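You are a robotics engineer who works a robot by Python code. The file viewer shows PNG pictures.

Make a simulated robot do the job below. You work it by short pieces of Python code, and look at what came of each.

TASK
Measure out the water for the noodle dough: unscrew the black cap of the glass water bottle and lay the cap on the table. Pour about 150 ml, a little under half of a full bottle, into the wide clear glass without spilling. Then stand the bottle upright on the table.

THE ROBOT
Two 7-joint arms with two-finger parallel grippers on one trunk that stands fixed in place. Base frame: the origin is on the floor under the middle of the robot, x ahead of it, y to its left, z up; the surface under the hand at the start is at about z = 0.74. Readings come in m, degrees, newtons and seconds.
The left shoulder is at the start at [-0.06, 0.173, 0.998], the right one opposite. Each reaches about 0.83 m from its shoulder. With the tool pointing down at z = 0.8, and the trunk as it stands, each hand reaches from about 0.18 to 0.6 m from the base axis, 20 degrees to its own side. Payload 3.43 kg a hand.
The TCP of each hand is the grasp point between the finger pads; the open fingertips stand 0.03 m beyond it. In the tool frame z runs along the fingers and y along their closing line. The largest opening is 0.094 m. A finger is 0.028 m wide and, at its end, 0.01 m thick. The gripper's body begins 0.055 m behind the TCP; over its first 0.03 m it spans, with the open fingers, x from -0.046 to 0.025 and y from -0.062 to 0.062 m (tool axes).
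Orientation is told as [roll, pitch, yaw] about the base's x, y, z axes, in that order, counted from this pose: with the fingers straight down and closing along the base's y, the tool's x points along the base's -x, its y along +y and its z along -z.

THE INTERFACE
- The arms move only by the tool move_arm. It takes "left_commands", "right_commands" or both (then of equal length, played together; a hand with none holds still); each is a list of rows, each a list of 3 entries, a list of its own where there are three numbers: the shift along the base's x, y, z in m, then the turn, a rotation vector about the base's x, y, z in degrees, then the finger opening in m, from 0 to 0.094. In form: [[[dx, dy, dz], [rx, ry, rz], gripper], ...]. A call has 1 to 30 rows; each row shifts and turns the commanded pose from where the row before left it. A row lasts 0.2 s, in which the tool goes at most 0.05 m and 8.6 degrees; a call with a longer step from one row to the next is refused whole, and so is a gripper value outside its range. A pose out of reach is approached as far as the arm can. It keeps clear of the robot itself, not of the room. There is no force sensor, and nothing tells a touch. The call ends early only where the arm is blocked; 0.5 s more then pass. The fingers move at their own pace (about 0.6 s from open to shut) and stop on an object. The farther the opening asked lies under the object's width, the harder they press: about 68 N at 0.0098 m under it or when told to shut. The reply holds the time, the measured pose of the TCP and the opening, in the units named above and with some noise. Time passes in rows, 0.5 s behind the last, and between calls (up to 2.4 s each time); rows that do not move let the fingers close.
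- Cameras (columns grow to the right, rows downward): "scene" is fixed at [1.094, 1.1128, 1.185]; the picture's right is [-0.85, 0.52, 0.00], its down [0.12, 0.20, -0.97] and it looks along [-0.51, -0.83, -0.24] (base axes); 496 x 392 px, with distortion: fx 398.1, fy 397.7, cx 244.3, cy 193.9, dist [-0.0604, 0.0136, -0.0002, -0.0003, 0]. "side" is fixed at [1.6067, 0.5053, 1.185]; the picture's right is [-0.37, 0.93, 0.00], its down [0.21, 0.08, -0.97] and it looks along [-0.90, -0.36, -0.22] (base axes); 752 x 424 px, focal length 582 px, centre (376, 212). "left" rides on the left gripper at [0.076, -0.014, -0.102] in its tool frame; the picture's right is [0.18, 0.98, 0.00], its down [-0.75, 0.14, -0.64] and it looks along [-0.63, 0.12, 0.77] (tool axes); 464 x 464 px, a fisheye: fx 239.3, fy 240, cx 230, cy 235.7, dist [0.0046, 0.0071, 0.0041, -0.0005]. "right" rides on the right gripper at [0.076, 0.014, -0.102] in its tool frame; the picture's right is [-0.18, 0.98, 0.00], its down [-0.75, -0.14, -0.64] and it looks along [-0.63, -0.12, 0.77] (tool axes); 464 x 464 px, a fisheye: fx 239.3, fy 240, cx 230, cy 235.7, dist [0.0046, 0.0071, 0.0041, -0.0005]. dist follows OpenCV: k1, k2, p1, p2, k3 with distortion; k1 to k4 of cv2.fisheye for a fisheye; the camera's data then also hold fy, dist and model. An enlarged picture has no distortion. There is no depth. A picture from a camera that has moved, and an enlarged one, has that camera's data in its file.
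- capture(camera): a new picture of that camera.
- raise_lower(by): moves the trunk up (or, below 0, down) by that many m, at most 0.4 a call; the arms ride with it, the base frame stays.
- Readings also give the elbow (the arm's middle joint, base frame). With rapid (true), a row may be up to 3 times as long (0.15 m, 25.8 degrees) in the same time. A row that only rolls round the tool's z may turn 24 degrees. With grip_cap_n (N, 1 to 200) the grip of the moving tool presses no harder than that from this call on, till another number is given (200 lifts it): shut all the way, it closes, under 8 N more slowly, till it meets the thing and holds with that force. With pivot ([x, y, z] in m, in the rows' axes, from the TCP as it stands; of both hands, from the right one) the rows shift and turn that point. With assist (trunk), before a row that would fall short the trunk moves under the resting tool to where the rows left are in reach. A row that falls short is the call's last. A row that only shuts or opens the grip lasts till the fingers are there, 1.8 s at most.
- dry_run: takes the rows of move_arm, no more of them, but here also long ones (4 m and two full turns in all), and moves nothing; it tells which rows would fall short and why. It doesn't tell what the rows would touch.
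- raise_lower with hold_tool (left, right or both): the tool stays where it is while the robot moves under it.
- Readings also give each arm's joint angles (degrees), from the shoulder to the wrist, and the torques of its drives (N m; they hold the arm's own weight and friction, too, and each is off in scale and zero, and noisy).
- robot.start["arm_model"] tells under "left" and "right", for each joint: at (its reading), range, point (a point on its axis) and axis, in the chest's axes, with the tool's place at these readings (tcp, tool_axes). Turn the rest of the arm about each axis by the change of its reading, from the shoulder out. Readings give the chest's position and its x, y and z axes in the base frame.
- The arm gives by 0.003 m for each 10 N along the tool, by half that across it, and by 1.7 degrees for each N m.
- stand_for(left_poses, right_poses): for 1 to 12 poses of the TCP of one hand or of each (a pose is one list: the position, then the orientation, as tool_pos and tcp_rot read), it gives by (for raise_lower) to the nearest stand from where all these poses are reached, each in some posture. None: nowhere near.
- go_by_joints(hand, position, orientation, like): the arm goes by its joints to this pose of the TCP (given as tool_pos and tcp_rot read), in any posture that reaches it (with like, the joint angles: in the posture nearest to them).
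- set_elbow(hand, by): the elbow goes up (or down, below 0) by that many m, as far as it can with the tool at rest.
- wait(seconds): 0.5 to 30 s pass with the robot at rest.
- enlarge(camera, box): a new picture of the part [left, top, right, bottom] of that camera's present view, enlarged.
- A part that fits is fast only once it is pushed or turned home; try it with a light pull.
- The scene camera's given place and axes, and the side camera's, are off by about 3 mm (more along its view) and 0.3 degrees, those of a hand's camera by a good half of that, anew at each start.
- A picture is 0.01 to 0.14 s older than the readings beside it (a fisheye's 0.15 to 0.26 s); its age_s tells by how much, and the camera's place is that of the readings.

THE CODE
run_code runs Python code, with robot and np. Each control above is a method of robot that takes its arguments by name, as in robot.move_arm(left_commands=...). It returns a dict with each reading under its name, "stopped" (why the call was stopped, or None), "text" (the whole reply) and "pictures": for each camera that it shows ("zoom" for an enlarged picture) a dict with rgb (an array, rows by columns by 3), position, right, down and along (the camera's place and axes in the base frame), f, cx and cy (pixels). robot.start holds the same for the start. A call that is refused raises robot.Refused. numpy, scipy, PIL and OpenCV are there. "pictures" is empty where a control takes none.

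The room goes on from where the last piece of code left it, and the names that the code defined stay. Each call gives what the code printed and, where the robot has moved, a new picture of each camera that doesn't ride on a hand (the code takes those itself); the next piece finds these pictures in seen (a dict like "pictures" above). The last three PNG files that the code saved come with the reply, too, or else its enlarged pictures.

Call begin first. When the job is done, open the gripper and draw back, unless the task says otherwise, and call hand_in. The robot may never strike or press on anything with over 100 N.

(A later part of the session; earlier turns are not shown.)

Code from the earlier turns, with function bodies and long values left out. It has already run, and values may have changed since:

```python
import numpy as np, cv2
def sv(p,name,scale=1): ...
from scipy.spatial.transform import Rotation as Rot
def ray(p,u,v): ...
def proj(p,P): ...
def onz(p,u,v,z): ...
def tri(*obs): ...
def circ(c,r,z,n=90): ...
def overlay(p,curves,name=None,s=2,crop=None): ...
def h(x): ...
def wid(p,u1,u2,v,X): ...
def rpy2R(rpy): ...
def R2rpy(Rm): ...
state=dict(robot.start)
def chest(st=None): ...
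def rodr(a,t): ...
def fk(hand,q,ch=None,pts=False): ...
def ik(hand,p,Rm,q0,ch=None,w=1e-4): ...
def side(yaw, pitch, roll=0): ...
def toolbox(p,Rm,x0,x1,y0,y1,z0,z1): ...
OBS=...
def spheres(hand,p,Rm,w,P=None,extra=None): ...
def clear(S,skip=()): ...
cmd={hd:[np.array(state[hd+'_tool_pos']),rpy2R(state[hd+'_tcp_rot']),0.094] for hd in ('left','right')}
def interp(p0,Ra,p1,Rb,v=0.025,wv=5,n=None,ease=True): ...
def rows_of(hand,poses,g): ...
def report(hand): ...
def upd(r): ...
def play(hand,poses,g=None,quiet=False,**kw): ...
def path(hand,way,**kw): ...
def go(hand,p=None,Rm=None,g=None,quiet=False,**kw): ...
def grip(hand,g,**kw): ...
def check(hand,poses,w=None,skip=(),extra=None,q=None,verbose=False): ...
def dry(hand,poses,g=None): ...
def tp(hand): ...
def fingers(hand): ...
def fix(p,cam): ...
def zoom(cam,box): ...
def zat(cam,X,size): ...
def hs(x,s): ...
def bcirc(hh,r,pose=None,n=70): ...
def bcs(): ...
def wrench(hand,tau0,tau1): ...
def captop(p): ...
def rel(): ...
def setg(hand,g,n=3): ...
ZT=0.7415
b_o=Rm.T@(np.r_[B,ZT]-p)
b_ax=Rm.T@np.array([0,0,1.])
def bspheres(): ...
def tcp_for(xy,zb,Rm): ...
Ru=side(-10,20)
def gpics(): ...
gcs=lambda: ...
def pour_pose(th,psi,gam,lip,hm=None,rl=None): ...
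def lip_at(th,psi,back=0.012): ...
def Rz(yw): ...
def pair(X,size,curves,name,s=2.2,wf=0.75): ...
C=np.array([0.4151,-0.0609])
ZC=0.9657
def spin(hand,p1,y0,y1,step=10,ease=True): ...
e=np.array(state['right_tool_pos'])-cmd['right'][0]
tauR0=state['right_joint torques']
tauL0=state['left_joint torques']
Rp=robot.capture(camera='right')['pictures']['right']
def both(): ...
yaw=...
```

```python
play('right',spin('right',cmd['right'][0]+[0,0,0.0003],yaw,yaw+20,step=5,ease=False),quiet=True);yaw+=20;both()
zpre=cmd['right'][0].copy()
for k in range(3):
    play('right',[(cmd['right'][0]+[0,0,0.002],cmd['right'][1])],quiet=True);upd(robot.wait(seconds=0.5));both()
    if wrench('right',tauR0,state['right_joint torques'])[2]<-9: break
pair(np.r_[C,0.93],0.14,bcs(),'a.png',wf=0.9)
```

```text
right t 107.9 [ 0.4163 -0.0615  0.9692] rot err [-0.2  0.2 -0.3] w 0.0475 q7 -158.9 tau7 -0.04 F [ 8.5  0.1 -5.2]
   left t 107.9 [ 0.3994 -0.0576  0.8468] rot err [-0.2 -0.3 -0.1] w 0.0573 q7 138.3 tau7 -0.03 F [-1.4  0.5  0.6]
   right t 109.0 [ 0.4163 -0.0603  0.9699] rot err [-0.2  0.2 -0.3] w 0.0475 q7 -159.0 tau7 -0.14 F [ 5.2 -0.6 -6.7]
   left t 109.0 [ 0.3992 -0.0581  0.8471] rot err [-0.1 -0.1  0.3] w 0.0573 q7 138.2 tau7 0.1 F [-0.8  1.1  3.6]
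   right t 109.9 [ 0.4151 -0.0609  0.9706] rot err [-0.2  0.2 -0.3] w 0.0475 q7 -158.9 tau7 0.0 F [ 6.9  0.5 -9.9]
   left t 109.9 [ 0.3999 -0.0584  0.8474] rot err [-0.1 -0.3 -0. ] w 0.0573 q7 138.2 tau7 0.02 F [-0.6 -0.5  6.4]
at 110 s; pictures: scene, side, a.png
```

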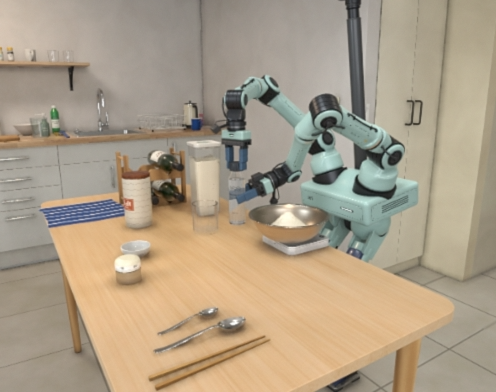

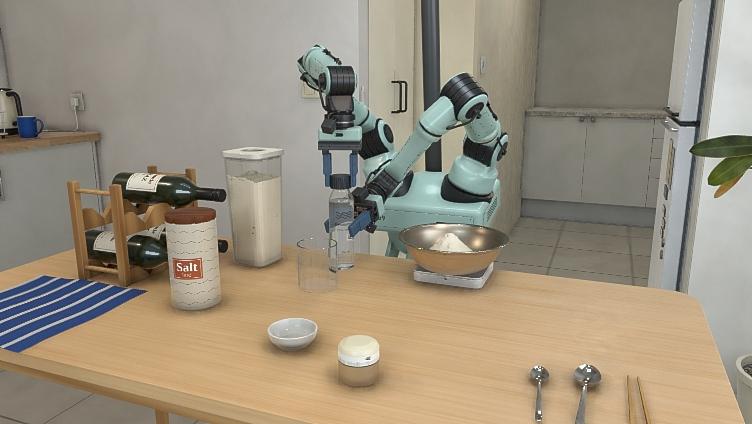

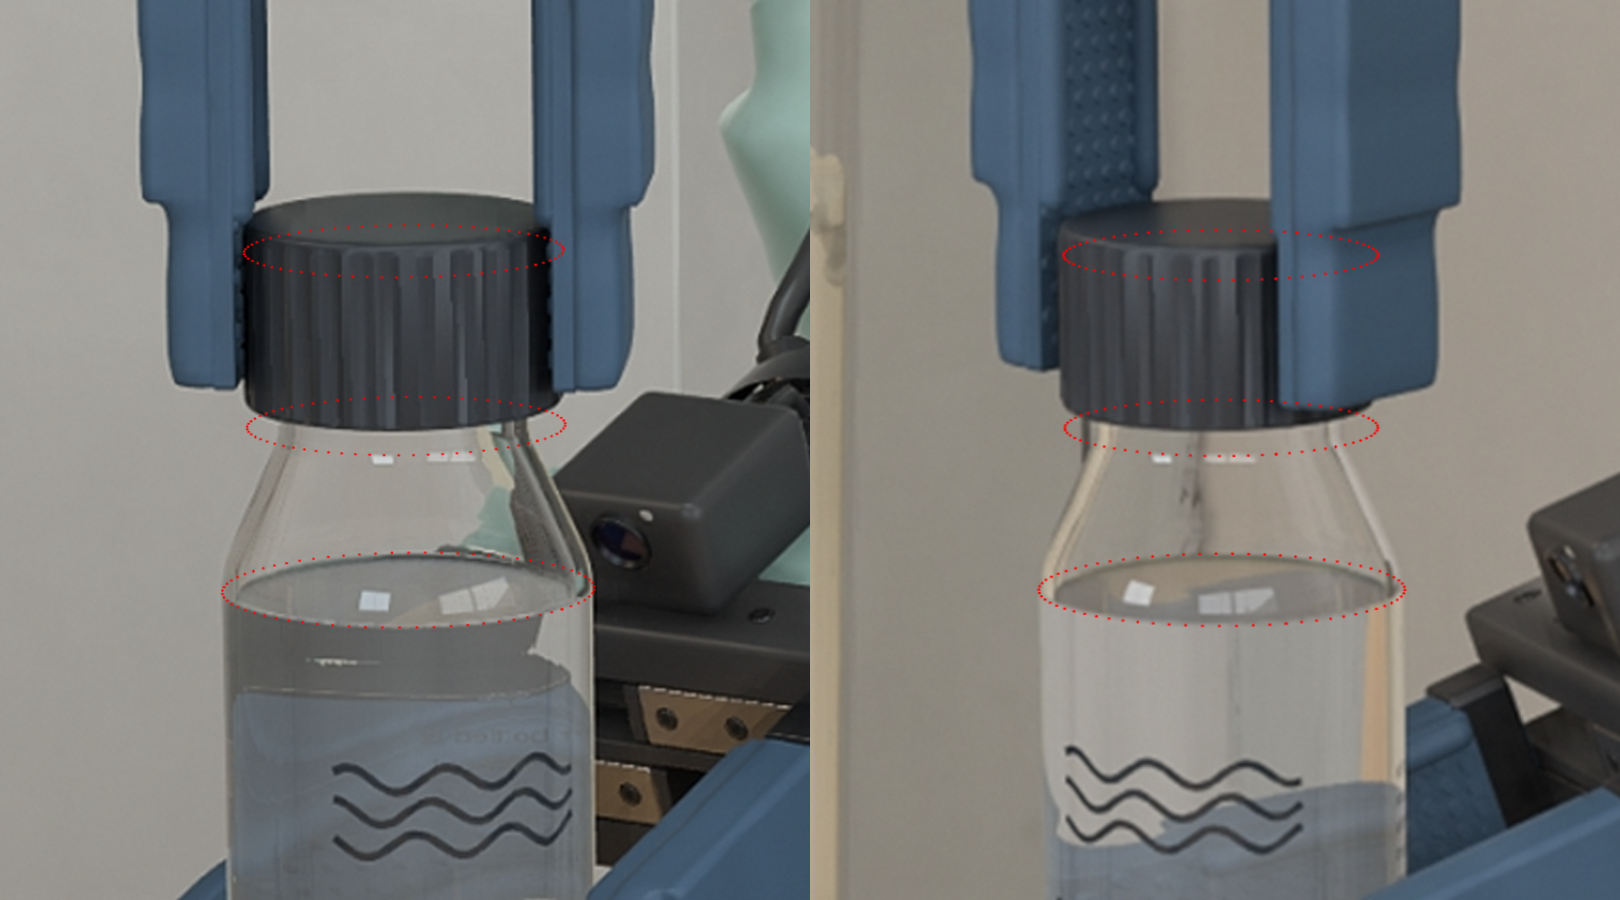

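```python
go('right',zpre-[0,0,0.0008],v=0.003,quiet=True);upd(robot.wait(seconds=0.5));both()
setg('right',0.07);both()
zc2=np.r_[C+[0.0002,0.0],zpre[2]-0.0003]
go('right',zc2+[0,0,0.01],v=0.006,quiet=True)
play('right',spin('right',cmd['right'][0],yaw,-130,step=18),quiet=True);yaw=-130
go('right',zc2,v=0.005,quiet=True);upd(robot.wait(seconds=0.5));both()
pair(np.r_[C,0.94],0.14,[],'b.png',wf=0.9)
tauR0=state['right_joint torques'];tauL0=state['left_joint torques']
for g in (0.054,0.046,0.03): print(g,setg('right',g))
both()
for k in range(7):
    play('right',spin('right',cmd['right'][0]+[0,0,0.0008],yaw,yaw+45,step=7.5,ease=False),quiet=True);yaw+=45;print(yaw);both()
    if abs(state['right_joint torques'][6])>0.8: break
pair(np.r_[C,0.94],0.14,bcs(),'a.png',wf=0.9)
```

```text
right t 111.3 [ 0.415  -0.0609  0.9686] rot err [-0.2  0.5 -0.3] w 0.0475 q7 -159.1 tau7 0.14 F [ 7.7  1.1 -5.8]
   left t 111.3 [ 0.3987 -0.0587  0.8469] rot err [-0.  -0.1  0.1] w 0.0573 q7 138.2 tau7 -0.03 F [ 1.5 -1.5 -0.7]
   right t 112.3 [ 0.4148 -0.0608  0.9695] rot err [-0.2  0.2  0.2] w 0.0702 q7 -159.5 tau7 -0.01 F [ 6.2  0.1 -4.3]
   left t 112.3 [ 0.3988 -0.0588  0.8472] rot err [-0.1 -0.1  0.2] w 0.0573 q7 138.2 tau7 -0.02 F [ 1.3 -0.4 -0.4]
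   right t 120.9 [ 0.4158 -0.0606  0.9687] rot err [0.3 0.2 0. ] w 0.0702 q7 148.9 tau7 0.04 F [ 1.4  0.1 -1.2]
   left t 120.9 [ 0.3988 -0.0588  0.8473] rot err [-0.1 -0.1  0.1] w 0.0573 q7 138.2 tau7 0.02 F [ 1.5 -0.7 -0.3]
0.054 0.0544
0.046 0.048
0.03 0.0473
   right t 123.9 [ 0.4158 -0.0607  0.9686] rot err [0.3 0.2 0. ] w 0.0473 q7 148.8 tau7 -0.01 F [0.4 0.5 0.6]
   left t 123.9 [ 0.3988 -0.0589  0.8472] rot err [-0.1  0.1  0. ] w 0.0573 q7 138.1 tau7 0.03 F [-0.2  0.  -0.8]
-85
   right t 125.7 [ 0.4162 -0.0604  0.9691] rot err [ 0.   0.  -0.3] w 0.0473 q7 108.0 tau7 -0.05 F [ 1.8  0.4 -0.9]
   left t 125.7 [ 0.3989 -0.0587  0.8472] rot err [-0.1  0.   0.1] w 0.0573 q7 138.1 tau7 0.0 F [-1.6  1.2  0.3]
-40
   right t 127.4 [ 0.4151 -0.061   0.9697] rot err [ 0.2 -0.1  0.1] w 0.0473 q7 65.9 tau7 -0.03 F [-0.1  0.2 -0. ]
   left t 127.4 [ 0.399  -0.0588  0.8472] rot err [-0.1  0.  -0.1] w 0.0573 q7 138.1 tau7 -0.01 F [-1.7  1.1  0.6]
5
   right t 129.1 [ 0.4154 -0.0612  0.9723] rot err [ 0.1  0.1 -0. ] w 0.0473 q7 24.0 tau7 -0.03 F [ 1.7  0.3 -1.8]
   left t 129.1 [ 0.3988 -0.0588  0.8473] rot err [-0.2 -0.1  0. ] w 0.0573 q7 138.2 tau7 0.06 F [-0.5  0.4  0.4]
50
   right t 130.9 [ 0.4158 -0.0607  0.9711] rot err [0.2 0.2 0.1] w 0.0473 q7 -18.1 tau7 -0.07 F [ 3.6 -0.  -2.6]
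   left t 130.9 [ 0.3988 -0.0588  0.8473] rot err [-0.2 -0.1  0. ] w 0.0573 q7 138.2 tau7 -0.05 F [-1.6  1.7  1.4]
95
   right t 132.6 [ 0.4156 -0.0615  0.9715] rot err [0.1 0.3 0.1] w 0.0473 q7 -60.6 tau7 -0.05 F [ 3.3  0.2 -2.5]
   left t 132.6 [ 0.3988 -0.0588  0.8473] rot err [-0.2 -0.1  0.1] w 0.0573 q7 138.2 tau7 -0.01 F [-0.3  0.7  0.2]
140
   right t 134.4 [ 0.4154 -0.0618  0.9723] rot err [-0.   0.3  0.1] w 0.0473 q7 -103.1 tau7 -0.03 F [ 3.9 -0.4 -2.9]
   left t 134.4 [ 0.3988 -0.0588  0.8473] rot err [-0.2 -0.1  0.1] w 0.0573 q7 138.2 tau7 0.03 F [-1.   0.5  0.6]
185
   right t 136.1 [ 0.4167 -0.061   0.9744] rot err [-0.2  0.3 -0.1] w 0.0473 q7 -145.3 tau7 -0.02 F [ 3.9 -0.2 -3.3]
   left t 136.1 [ 0.3988 -0.0588  0.8473] rot err [-0.2 -0.1  0. ] w 0.0573 q7 138.2 tau7 0.01 F [-1.1  1.4  0.6]
at 136 s; pictures: scene, side, b.png, a.png
```

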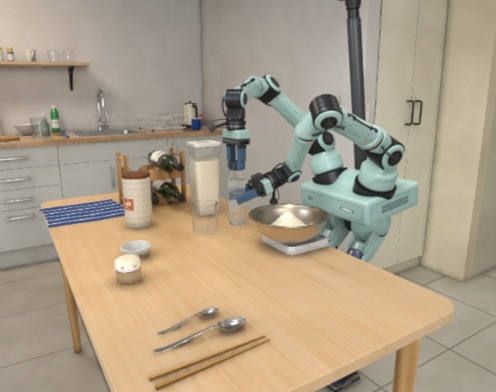

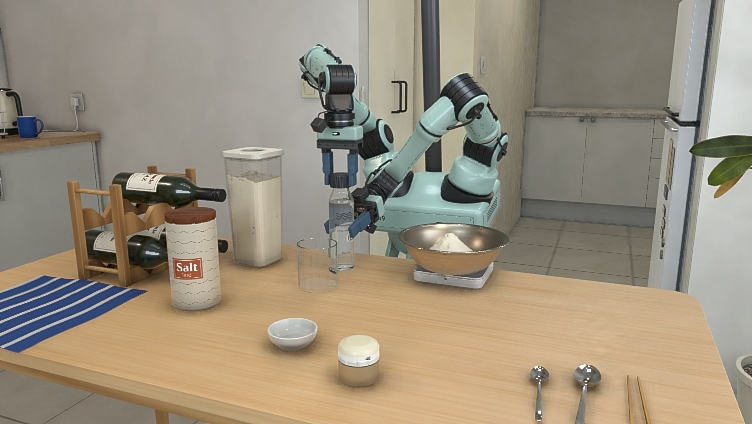

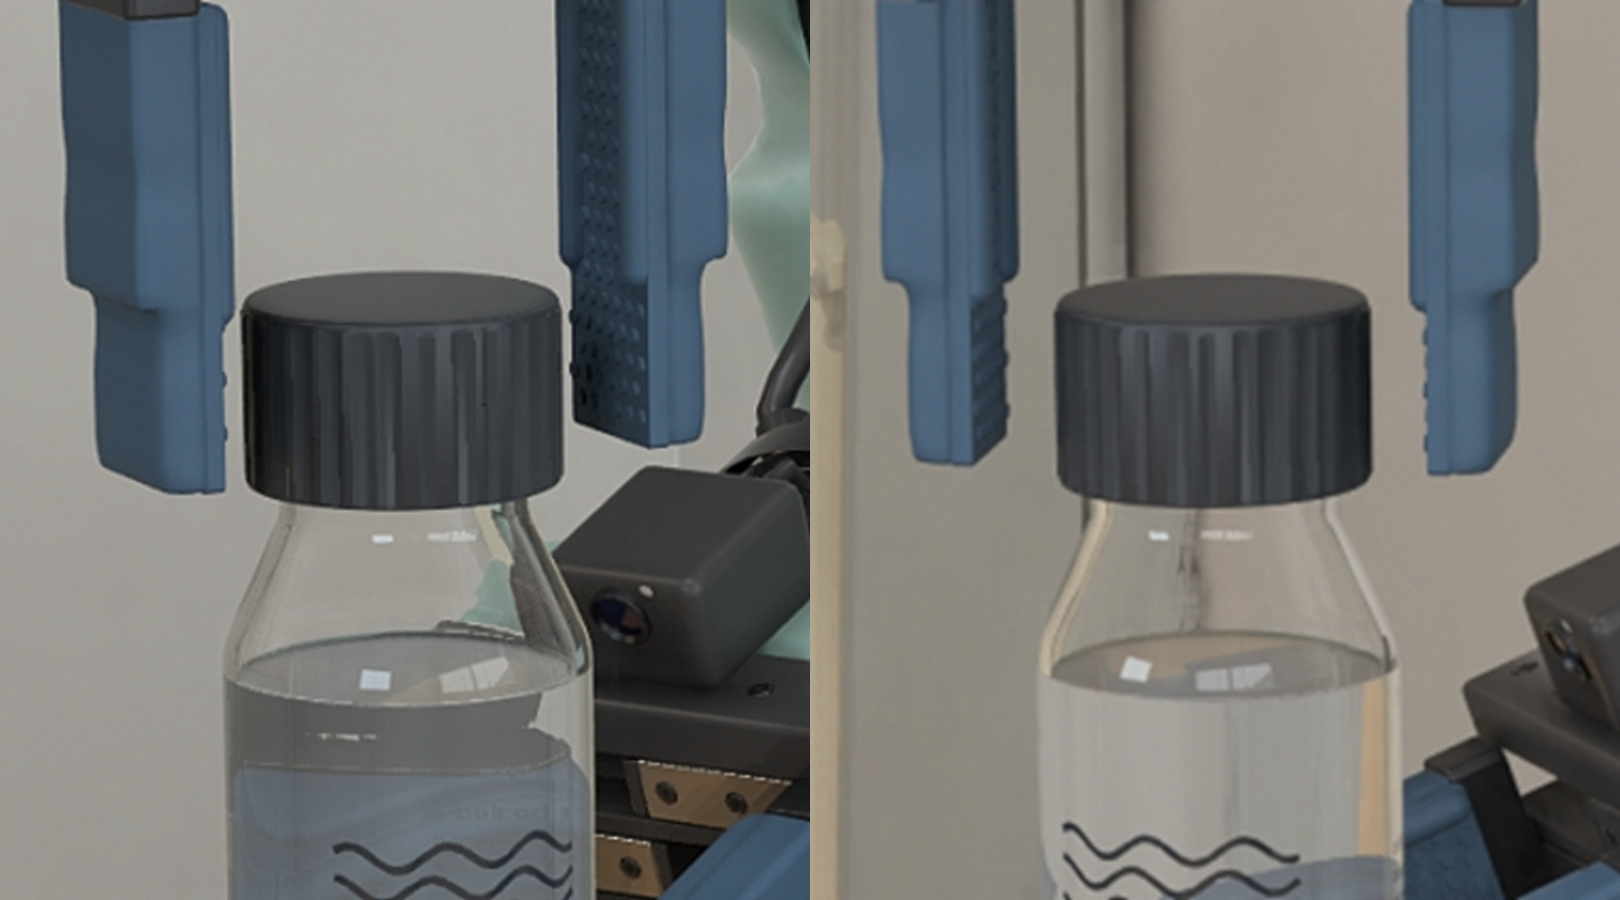

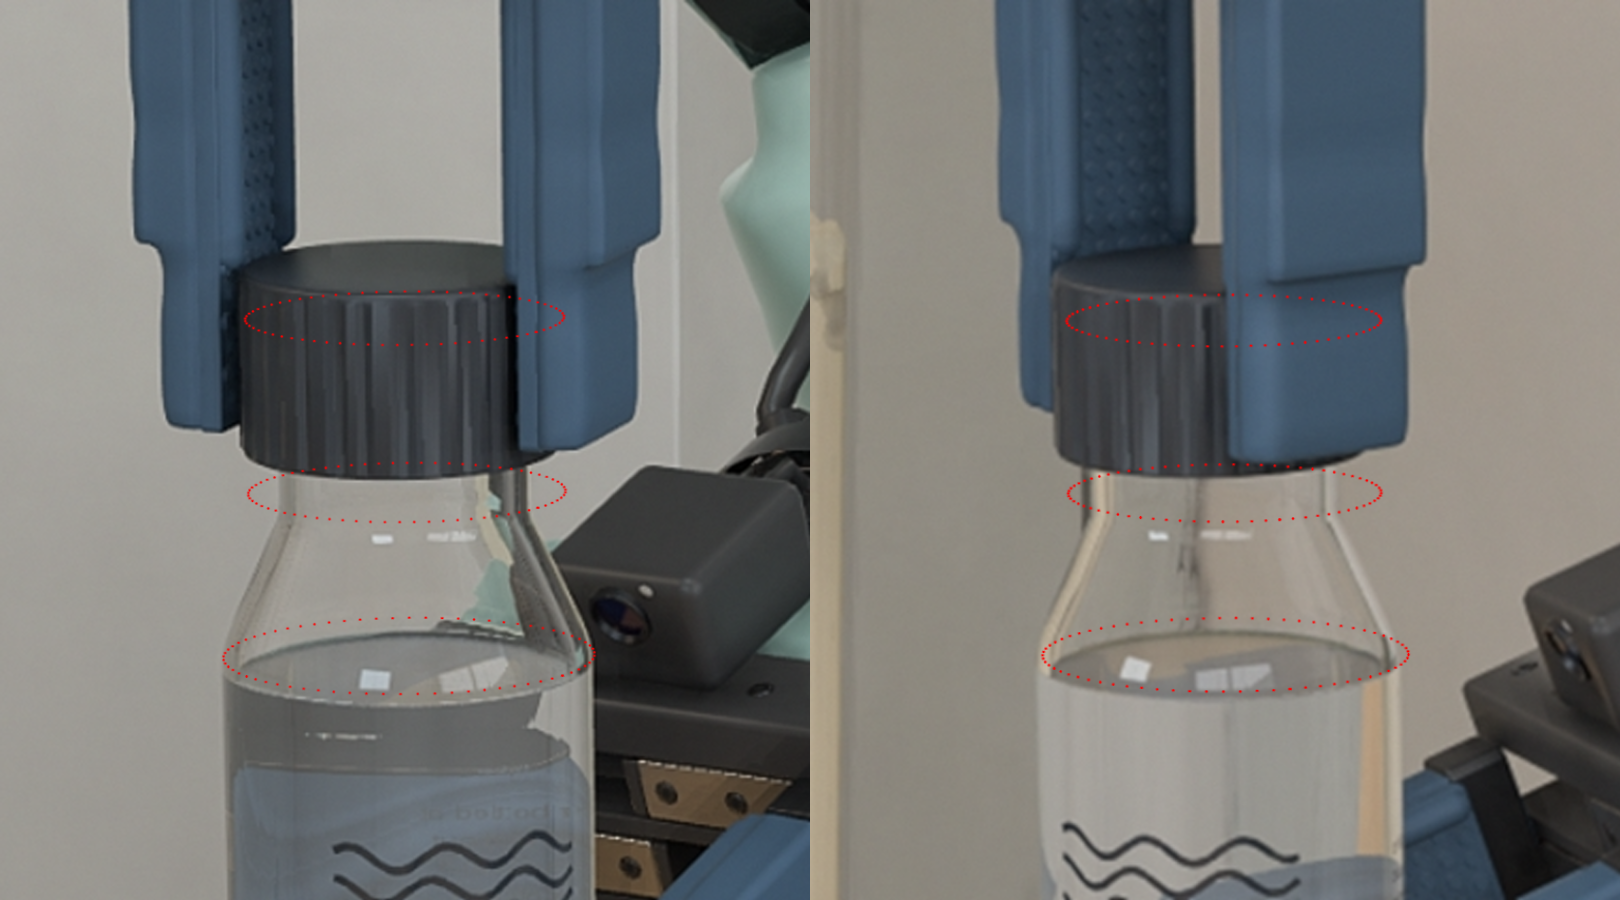

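```python
ok=True
for dz in (0.002,0.002,0.003,0.004):
    play('right',[(cmd['right'][0]+[0,0,dz],cmd['right'][1])],quiet=True);upd(robot.wait(seconds=0.5));both()
    if wrench('left',tauL0,state['left_joint torques'])[2]>5: ok=False;break
if ok:
    go('right',cmd['right'][0]+[0,0,0.04],v=0.008);upd(robot.wait(seconds=0.5))
a=zat('side',np.r_[C,0.945],0.11);b=zat('scene',np.r_[C,0.945],0.11)
overlay(a,[],'a.png',s=2);overlay(b,[],'b.png',s=2.4)
```

```text
right t 137.2 [ 0.4158 -0.0622  0.9758] rot err [-0.1  0.3 -0.1] w 0.0473 q7 -145.4 tau7 0.03 F [ 5.2 -0.1 -3.9]
   left t 137.2 [ 0.3988 -0.0588  0.8473] rot err [-0.2 -0.1  0. ] w 0.0573 q7 138.2 tau7 0.02 F [-1.5  0.9  0.7]
   right t 138.4 [ 0.4174 -0.0608  0.9771] rot err [-0.1  0.3 -0.1] w 0.0473 q7 -145.4 tau7 0.01 F [ 5.7  0.3 -3.3]
   left t 138.4 [ 0.3988 -0.0588  0.8473] rot err [-0.2 -0.1  0. ] w 0.0573 q7 138.2 tau7 -0.04 F [-1.1  1.   0.3]
   right t 139.5 [ 0.4158 -0.0611  0.9802] rot err [-0.1  0.3 -0.1] w 0.0471 q7 -145.4 tau7 0.03 F [ 5.4  0.1 -3.4]
   left t 139.5 [ 0.3988 -0.0588  0.8473] rot err [-0.2 -0.1  0. ] w 0.0573 q7 138.2 tau7 -0.01 F [-2.1  1.2  1. ]
   right t 140.8 [ 0.4154 -0.0605  0.9829] rot err [-0.1  0.3 -0.1] w 0.0471 q7 -145.6 tau7 0.0 F [ 5.4 -0.4 -3.5]
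   left t 140.8 [ 0.3988 -0.0588  0.8473] rot err [-0.2 -0.1  0. ] w 0.0573 q7 138.2 tau7 -0.01 F [-1.2  0.7  0.4]
right t 142.7 pos [ 0.4154 -0.0615  1.0244] err mm [ 0.1 -0.6 -2.1] rot err [-0.12  0.19 -0.1 ] w 0.0471 
  q [-5.8, 31.4, 32.0, 72.6, -37.4, 86.1, -147.1] tau [-3.33, -9.39, 3.36, -6.78, 0.0, 0.05, -0.08] elbow [0.1675, -0.228, 1.2261]
at 143 s; pictures: scene, side, a.png, b.png
```

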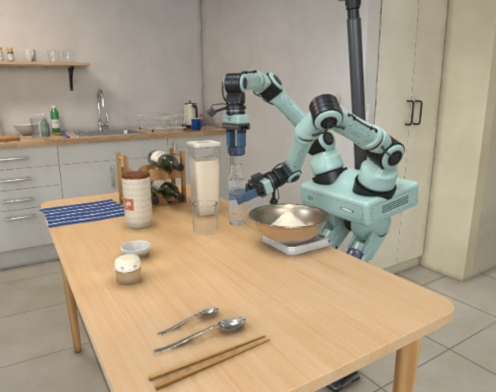

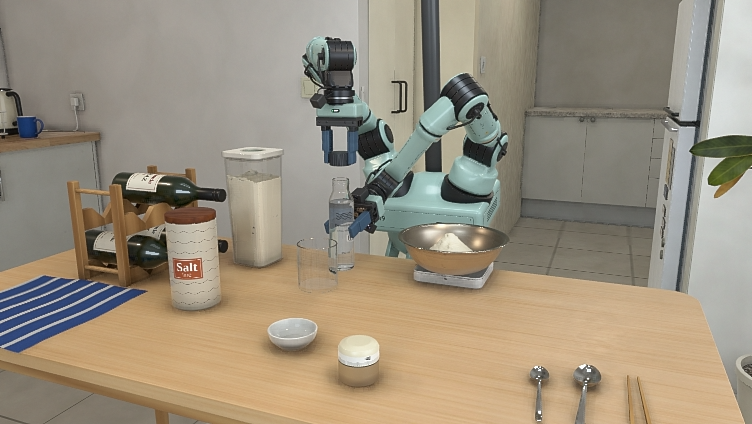

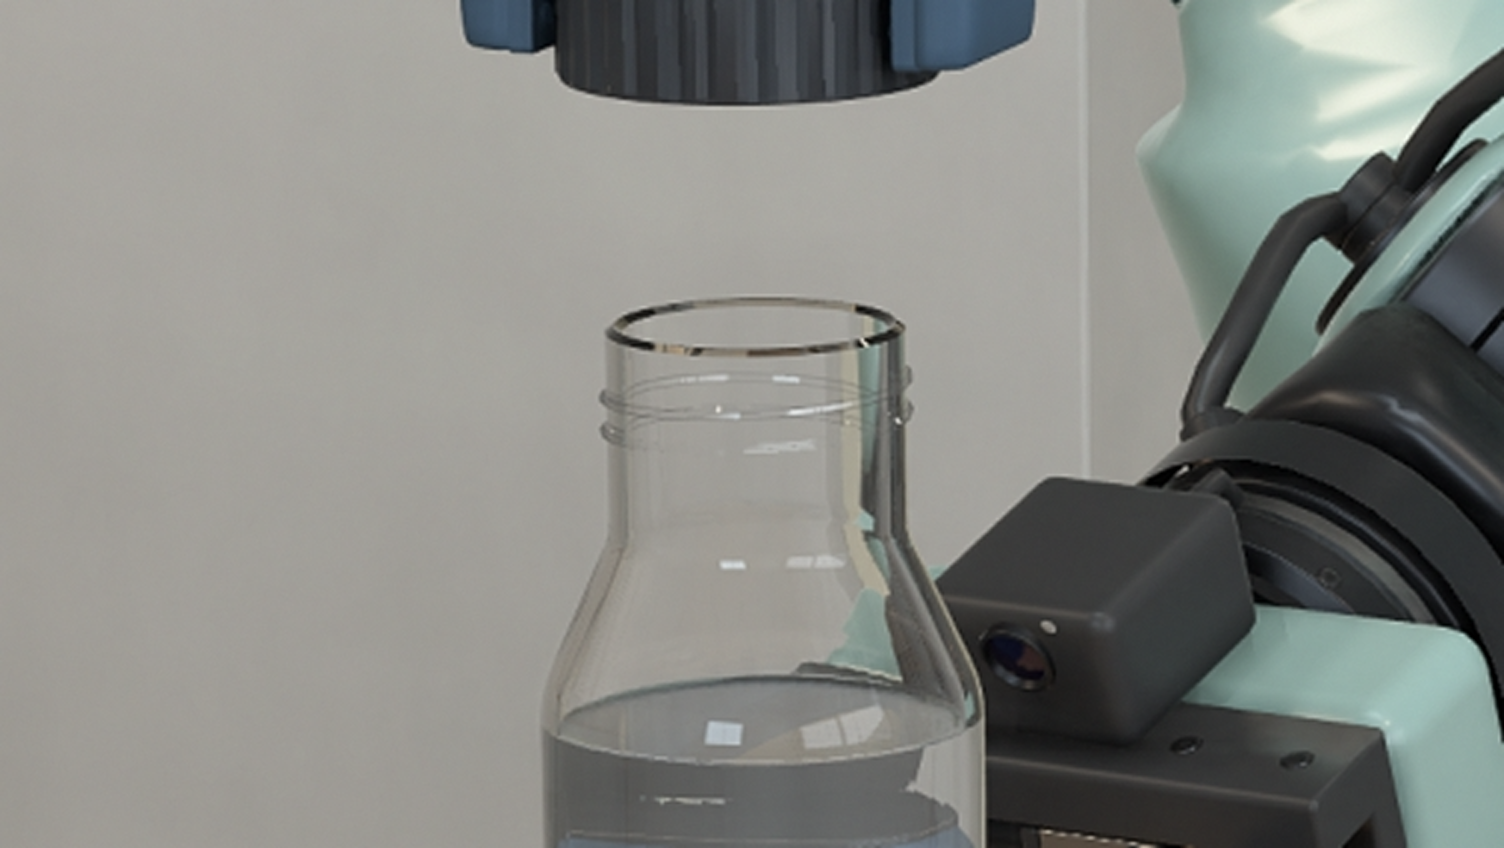

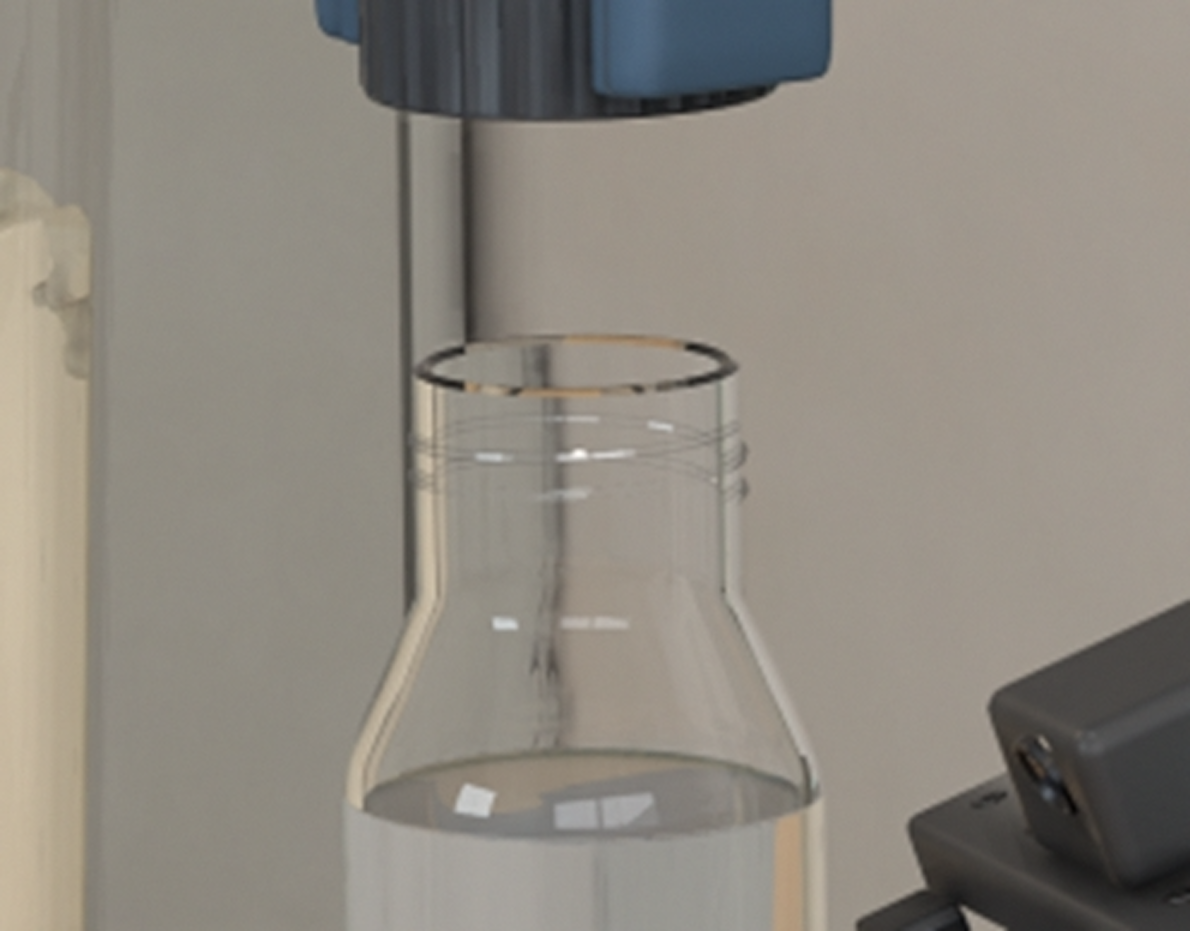

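```python
M,e=tri((a,hs(755.5,2),hs(328,2)),(b,hs(576,2.4),hs(367,2.4)));print('mouth',M,e)
p,Rm=tp('left');o=p+Rm@b_o;ax=Rm@b_ax;print('h mouth',(M-o)@ax,'lateral',(M-o)-ax*((M-o)@ax))
Wl,e=tri((a,hs(762,2),hs(722,2)),(b,hs(584,2.4),hs(795,2.4)));print('water',Wl,(Wl-o)@ax,e)
print('mouth dia',wid(a,hs(605,2),hs(906,2),hs(330,2),M),wid(b,hs(414,2.4),hs(738,2.4),hs(367,2.4),M),'body',wid(a,hs(541,2),hs(985,2),hs(740,2),Wl))
fs=zoom('side',[200,140,310,275]);fc=zoom('scene',[170,130,250,235])
overlay(fs,[circ([.425,-.29],.08,1.012),circ([.425,-.29],.07,ZT)],'a.png',s=2)
go('right',np.r_[C,1.06],v=0.015,quiet=True)
play('right',spin('right',[0.40,-0.15,1.12],yaw,0,step=12));yaw=0
Rp=robot.capture(camera='right')['pictures']['right']
grid=[np.array([[x,y,ZT] for x in np.arange(.275,.6,.005)]) for y in np.arange(-.35,0.01,.05)]+[np.array([[x,y,ZT] for y in np.arange(-.35,0,.005)]) for x in np.arange(.3,.61,.05)]
overlay(Rp,grid,'b.png',s=2.6,crop=[0,0,464,300])
```

```text
mouth [ 0.4166 -0.0606  0.958 ] [7.131879521710202e-06, 7.131879521701097e-06]
h mouth 0.212273690308074 lateral [ 0.0026  0.0007 -0.    ]
water [ 0.4157 -0.0609  0.9058] 0.16014169526063585 [0.00014281413773376513, 0.00014281413773365017]
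mouth dia 0.03884849281005304 0.03843701374936136 body 0.05784777175716394
Traceback (most recent call last):
  File "code31", line 9, in <module>
    play('right',spin('right',[0.40,-0.15,1.12],yaw,0,step=12));yaw=0
    ~~~~^^^^^^^^^^^^^^^^^^^^^^^^^^^^^^^^^^^^^^^^^^^^^^^^^^^^^^^
  File "code7", line 55, in play
    r=upd(robot.move_arm(**{hand+'_commands':rows_of(hand,ch,g)},**kw))
          ~~~~~~~~~~~~~~^^^^^^^^^^^^^^^^^^^^^^^^^^^^^^^^^^^^^^^^^^^^^^
Refused: row 7 steps farther than a row can; nothing moved
at 145 s; pictures: scene, side, a.png
```

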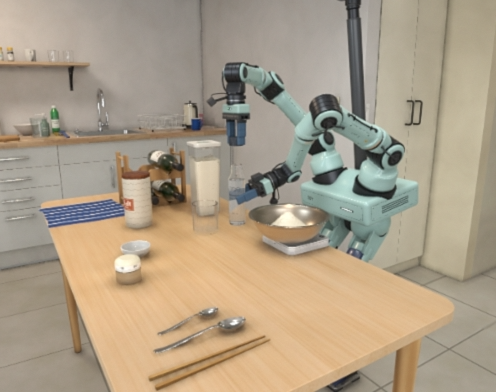

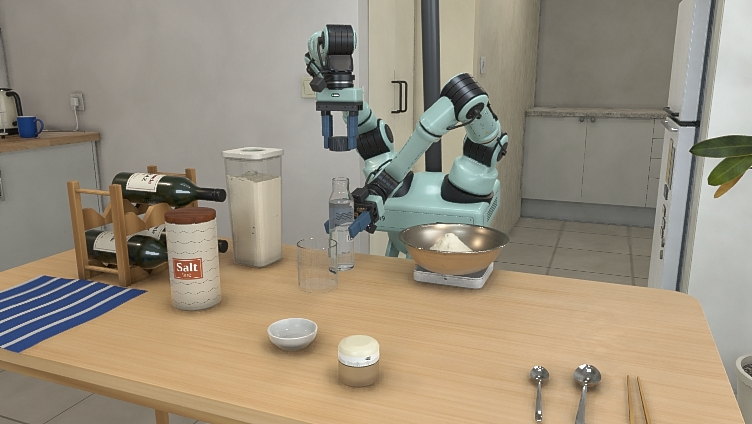

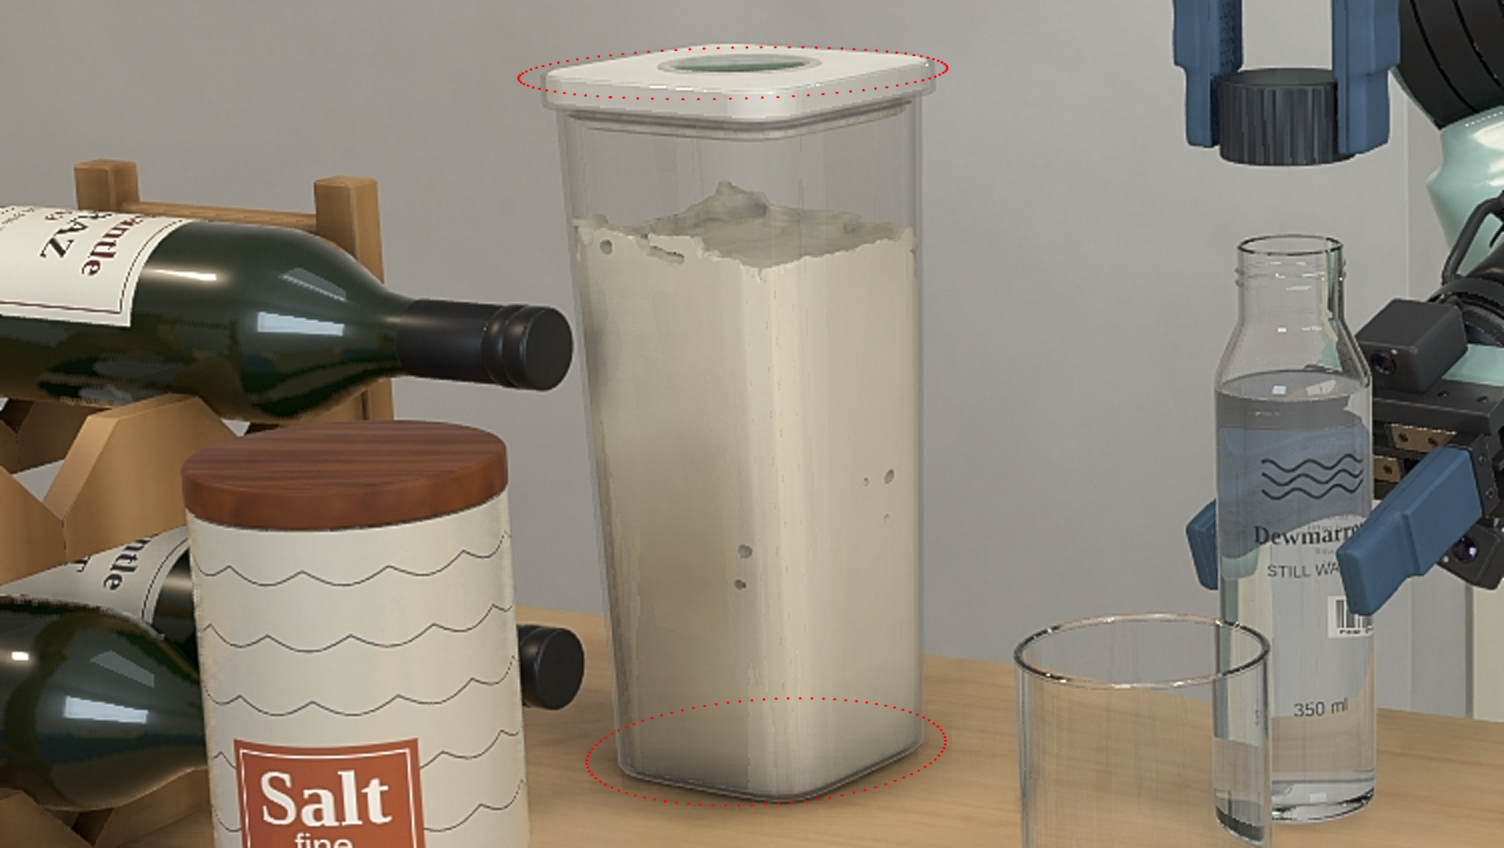

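```python
OBS['flour']=([.425,-.29],.076,1.017);OBS['bowl']=([.388,.203],.124,.845)
# update the bottle's place in the left hand from the measured mouth
p,Rm=tp('left');b_o=b_o+Rm.T@np.array([0.0015,0.0004,0]);HM=0.2125;RL=0.0185
def bspheres():
    return [('bottle',b_o+b_ax*hh,.029) for hh in np.linspace(0.029,0.16,8)]+[('neck',b_o+b_ax*hh,r) for hh,r in ((.172,.0245),(.183,.021),(.193,.021))]+[('lip',b_o+0.0175*(np.cos(t)*np.array([0,1,0])+np.sin(t)*np.cross(b_ax,[0,1,0]))+b_ax*(HM-.002),.003) for t in np.linspace(0,2*np.pi,17)]+[('brim',b_o+0.022*(np.cos(t)*np.array([0,1,0])+np.sin(t)*np.cross(b_ax,[0,1,0]))+b_ax*.007,.007) for t in np.linspace(0,2*np.pi,13)]
U2=np.array([0.425,-0.025]);pl=tcp_for(U2,ZT+0.012,Ru)
psl=path('left',[(pl,Ru)],v=0.005);ql=check('left',psl,w=0.058,skip=('bottle',),extra=bspheres());dry('left',psl)
SL=spheres('left',pl,Ru,0.058,fk('left',ql,pts=True)[2],bspheres())
def mutual(hand,poses,S2,w,q=None):
    q=np.array(state[hand+'_joint angles'] if q is None else q,float);best=(9,)
    c2=np.array([s[1] for s in S2]);r2=np.array([s[2] for s in S2])
    for p,Rm in poses:
        q,e=ik(hand,p,Rm,q)
        for n,c,r in spheres(hand,p,Rm,w,fk(hand,q,pts=True)[2]):
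            d=np.linalg.norm(c2-c,axis=1)-r-r2;i=d.argmin()
            if d[i]<best[0]: best=(round(float(d[i]),3),n,S2[i][0])
    print('  between arms',best)
for K,yw in [((0.33,-0.155),90),((0.33,-0.155),120),((0.33,-0.155),60),((0.33,-0.15),135),((0.33,-0.15),45)]:
    q0=np.array([-15,20,10,90,-25,85,28-yw])
    ps=interp(np.r_[K,1.09],Rz(yw),np.r_[K,0.777],Rz(yw),v=0.03,ease=False)
    print(K,yw);check('right',ps,w=0.068,skip=('bottle',),q=q0);mutual('right',ps,SL,0.068,q0)
```

```text
clear {'table': (0.006, 'brim'), 'bowl': (0.041, 'body'), 'glass': (0.046, 'bottle')} q_end [  -5.   47.   24.  129. -160.   76.  139.] maxerr 0.0 max wrist dist 0.344
every row is in reach
(0.33, -0.155) 90
clear {'table': (0.006, 'finger'), 'flour': (0.021, 'cam')} q_end [ -6.  30.  -2. 115. -38.  33. -54.] maxerr 0.0 max wrist dist 0.475
  between arms (0.031, 'block', 'body')
(0.33, -0.155) 120
clear {'table': (0.006, 'finger'), 'flour': (-0.018, 'cam')} q_end [ -6.  30.  -2. 115. -38.  33. -84.] maxerr 0.0 max wrist dist 0.475
  between arms (0.037, 'block', 'body')
(0.33, -0.155) 60
clear {'table': (0.006, 'finger'), 'flour': (0.03, 'body')} q_end [ -6.  31.  -2. 115. -38.  33. -24.] maxerr 0.0 max wrist dist 0.475
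  between arms (0.035, 'block', 'body')
(0.33, -0.15) 135
clear {'table': (0.006, 'finger'), 'flour': (-0.02, 'cam')} q_end [ -7.  31.  -2. 115. -39.  33. -99.] maxerr 0.0 max wrist dist 0.475
  between arms (0.027, 'body', 'body')
(0.33, -0.15) 45
clear {'table': (0.006, 'finger'), 'flour': (0.03, 'body')} q_end [ -7.  31.  -2. 115. -39.  33.  -9.] maxerr 0.0 max wrist dist 0.475
  between arms (0.028, 'body', 'body')
at 145 s; pictures: scene, side
```

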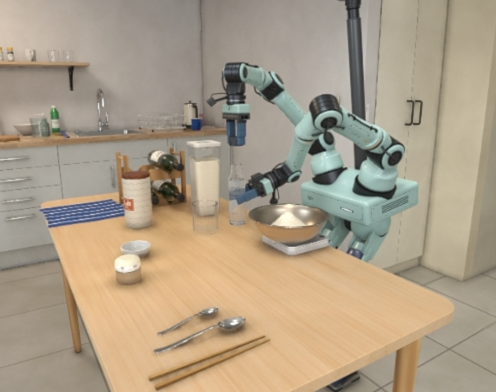

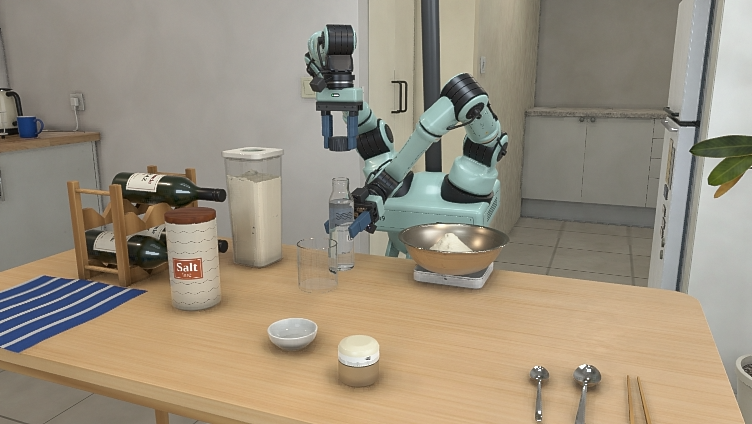

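```python
play('left',psl)
K=np.array([0.33,-0.155])
play('right',spin('right',cmd['right'][0],yaw,65,step=14),quiet=True);yaw=65
ps=path('right',[(np.r_[K,1.07],Rz(65))],v=0.02);check('right',ps,w=0.05,skip=('bottle',));mutual('right',ps,SL,0.05);play('right',ps)
ps=path('right',[(np.r_[K,0.79],Rz(65))],v=0.018);check('right',ps,w=0.05,skip=('bottle',));mutual('right',ps,SL,0.05);dry('right',ps)
play('right',ps);upd(robot.wait(seconds=0.5));report('right');report('left')
Rp=robot.capture(camera='right')['pictures']['right'];sv(Rp,'b.png',2)
pair(np.r_[K,0.80],0.25,[circ(K,.0247,ZT)]+fingers('right'),'a.png',wf=0.95)
```

```text
left t 147.0 pos [ 0.4068 -0.0259  0.8545] err mm [-1.7 -2.8 -0.6] rot err [-0.15 -0.08  0.12] w 0.0573 
  q [-5.0, 47.5, 24.2, 129.4, -159.3, 76.2, 139.2] tau [-5.59, -15.39, 6.04, -3.04, -1.64, 1.72, 0.01] elbow [0.2232, 0.2026, 1.1511]
clear {'flour': (0.057, 'finger')} q_end [-12.   6.   9.  93. -23.  81. -41.] maxerr 0.0 max wrist dist 0.555
  between arms (0.067, 'finger', 'lip')
right t 152.5 pos [ 0.3319 -0.155   1.0687] err mm [ 1.9  0.  -1.3] rot err [0.08 0.18 0.2 ] w 0.0471 
  q [-11.8, 6.3, 9.8, 92.9, -22.9, 80.8, -41.5] tau [-1.43, -6.57, 2.22, -7.36, 0.12, 0.08, -0.07] elbow [0.0517, -0.2629, 1.2878]
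clear {'table': (0.019, 'finger'), 'flour': (0.032, 'body')} q_end [ -6.  29.  -0. 116. -38.  35. -30.] maxerr 0.0 max wrist dist 0.479
  between arms (0.034, 'block', 'body')
every row is in reach
right t 157.6 pos [ 0.33   -0.1565  0.7875] err mm [ 0.  -1.5 -2.5] rot err [0.13 0.27 0.2 ] w 0.0471 
  q [-3.4, 28.8, 2.2, 115.7, -39.5, 35.1, -28.8] tau [-2.76, -8.23, 1.94, -3.86, -0.05, -0.08, 0.03] elbow [0.1622, -0.2516, 1.2192]
right t 158.1 pos [ 0.3298 -0.1564  0.7874] err mm [-0.2 -1.4 -2.6] rot err [0.13 0.27 0.2 ] w 0.0471 
  q [-3.4, 28.9, 2.2, 115.7, -39.6, 35.1, -28.8] tau [-2.39, -8.55, 2.13, -4.79, 0.08, -0.01, -0.02] elbow [0.1622, -0.2516, 1.2192]
left t 158.1 pos [ 0.4072 -0.0259  0.8546] err mm [-1.3 -2.8 -0.5] rot err [-0.15 -0.08  0.12] w 0.0573 
  q [-5.0, 47.7, 24.2, 129.3, -159.4, 76.2, 139.2] tau [-6.38, -15.32, 6.16, -3.45, -1.54, 1.8, -0.03] elbow [0.2247, 0.2054, 1.1534]
at 158 s; pictures: scene, side, b.png, a.png
```

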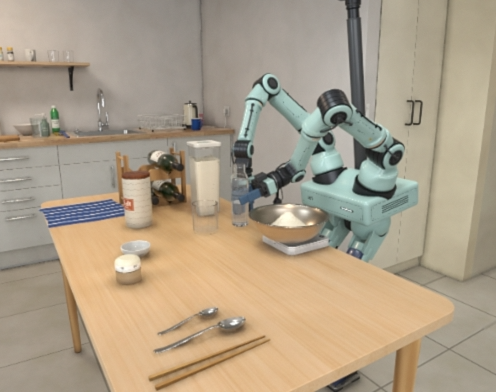

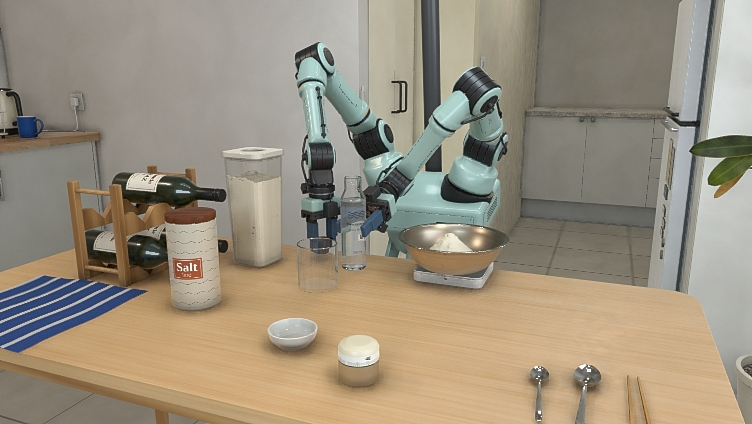

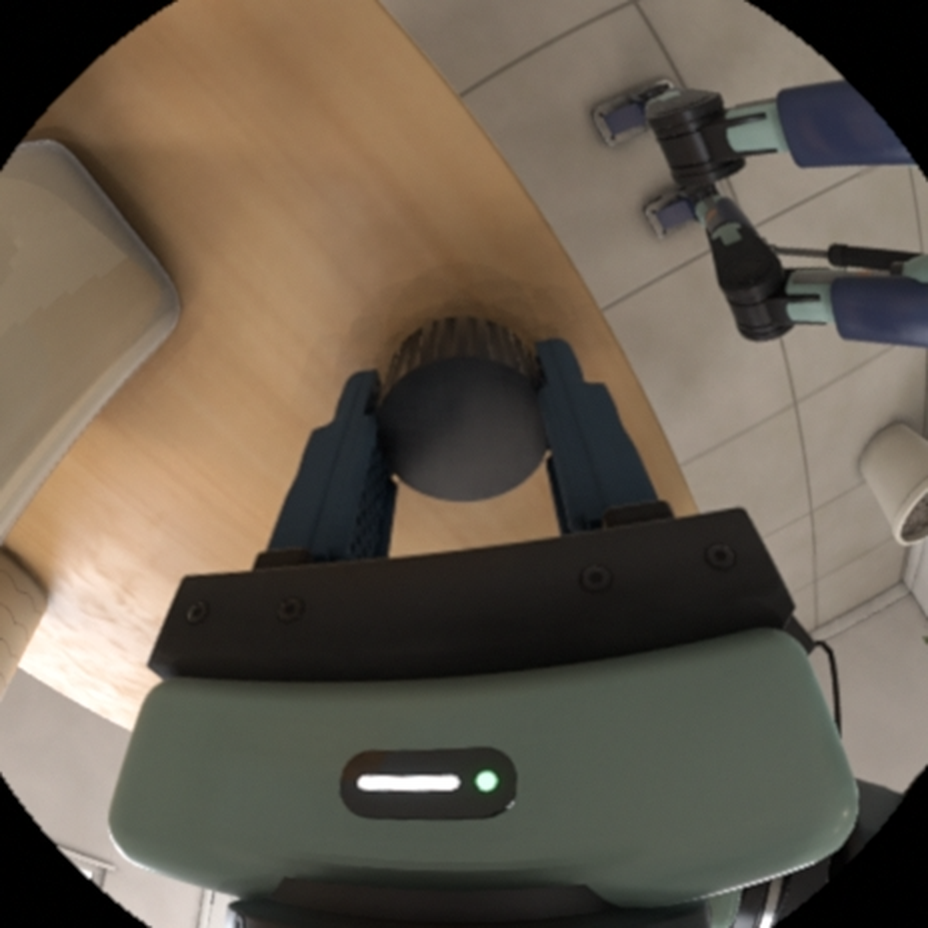

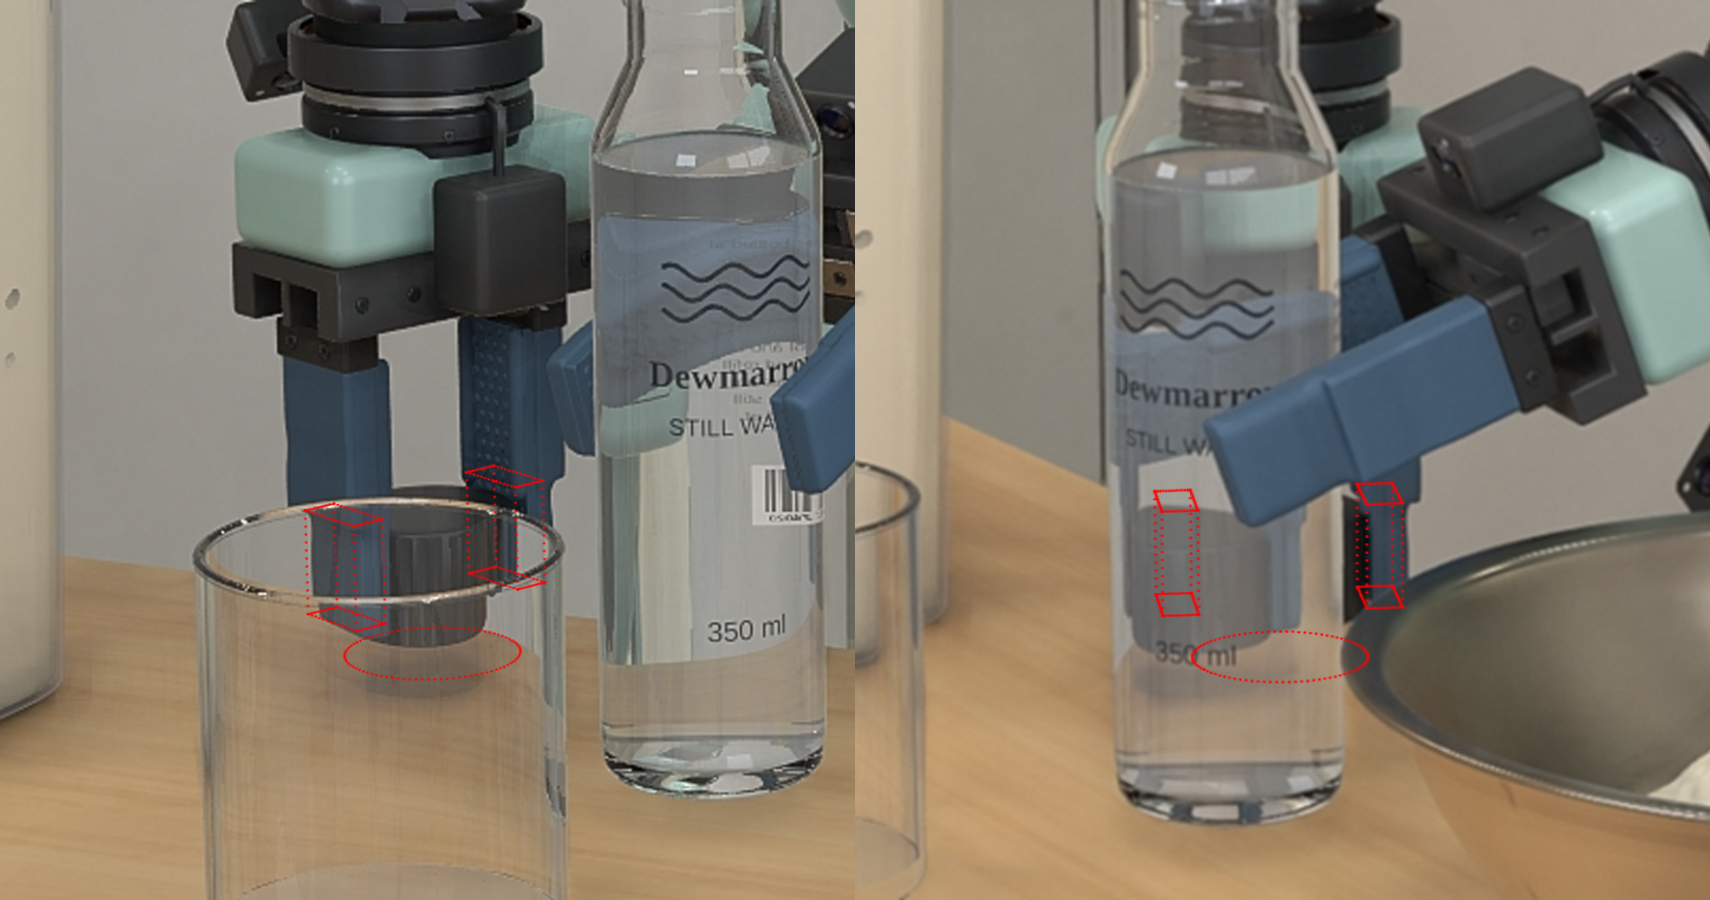

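```python
go('right',cmd['right'][0]-[0,0,0.008],v=0.004,quiet=True);upd(robot.wait(seconds=0.5));t0=state['right_joint torques'];print(state['right_tool_pos'])
touched=False
for k in range(8):
    play('right',[(cmd['right'][0]-[0,0,0.0015],cmd['right'][1])],quiet=True);upd(robot.wait(seconds=0.5))
    F=wrench('right',t0,state['right_joint torques']);print(cmd['right'][0][2].round(4),state['right_tool_pos'],F.round(1))
    if F[2]>3: touched=True;break
print(touched)
if touched:
    setg('right',0.052);setg('right',0.066)
    go('right',np.r_[K,0.83],v=0.01,quiet=True)
    Rp=robot.capture(camera='right')['pictures']['right'];overlay(Rp,[circ(K,.0247,ZT),circ(K,.0247,ZT+.029)],'b.png',s=2)
    go('right',np.r_[K,1.08],v=0.025)
```

```text
[0.331, -0.1545, 0.7801]
0.7805 [0.3307, -0.1558, 0.7788] [ 0.  -0.2  0.3]
0.779 [0.3301, -0.1552, 0.7773] [-0.1 -0.1 -0.3]
0.7775 [0.3297, -0.1554, 0.7741] [ 0.6 -0.4 -0.4]
0.776 [0.3311, -0.1555, 0.7738] [ 0.3 -0.1  0.1]
0.7745 [0.3288, -0.1561, 0.7743] [-0.5 -0.2  2.8]
0.773 [0.3288, -0.1561, 0.7743] [-0.3 -0.2  5.5]
True
right t 174.6 pos [ 0.33   -0.1564  1.0786] err mm [ 0.  -1.4 -1.4] rot err [ 0.31 -0.04  0.2 ] w 0.0659 
  q [-9.4, 6.0, 12.8, 91.7, -22.9, 82.4, -41.5] tau [-1.83, -5.96, 2.4, -7.98, 0.02, 0.11, 0.0] elbow [0.0506, -0.2641, 1.2885]
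at 175 s; pictures: scene, side, b.png
```

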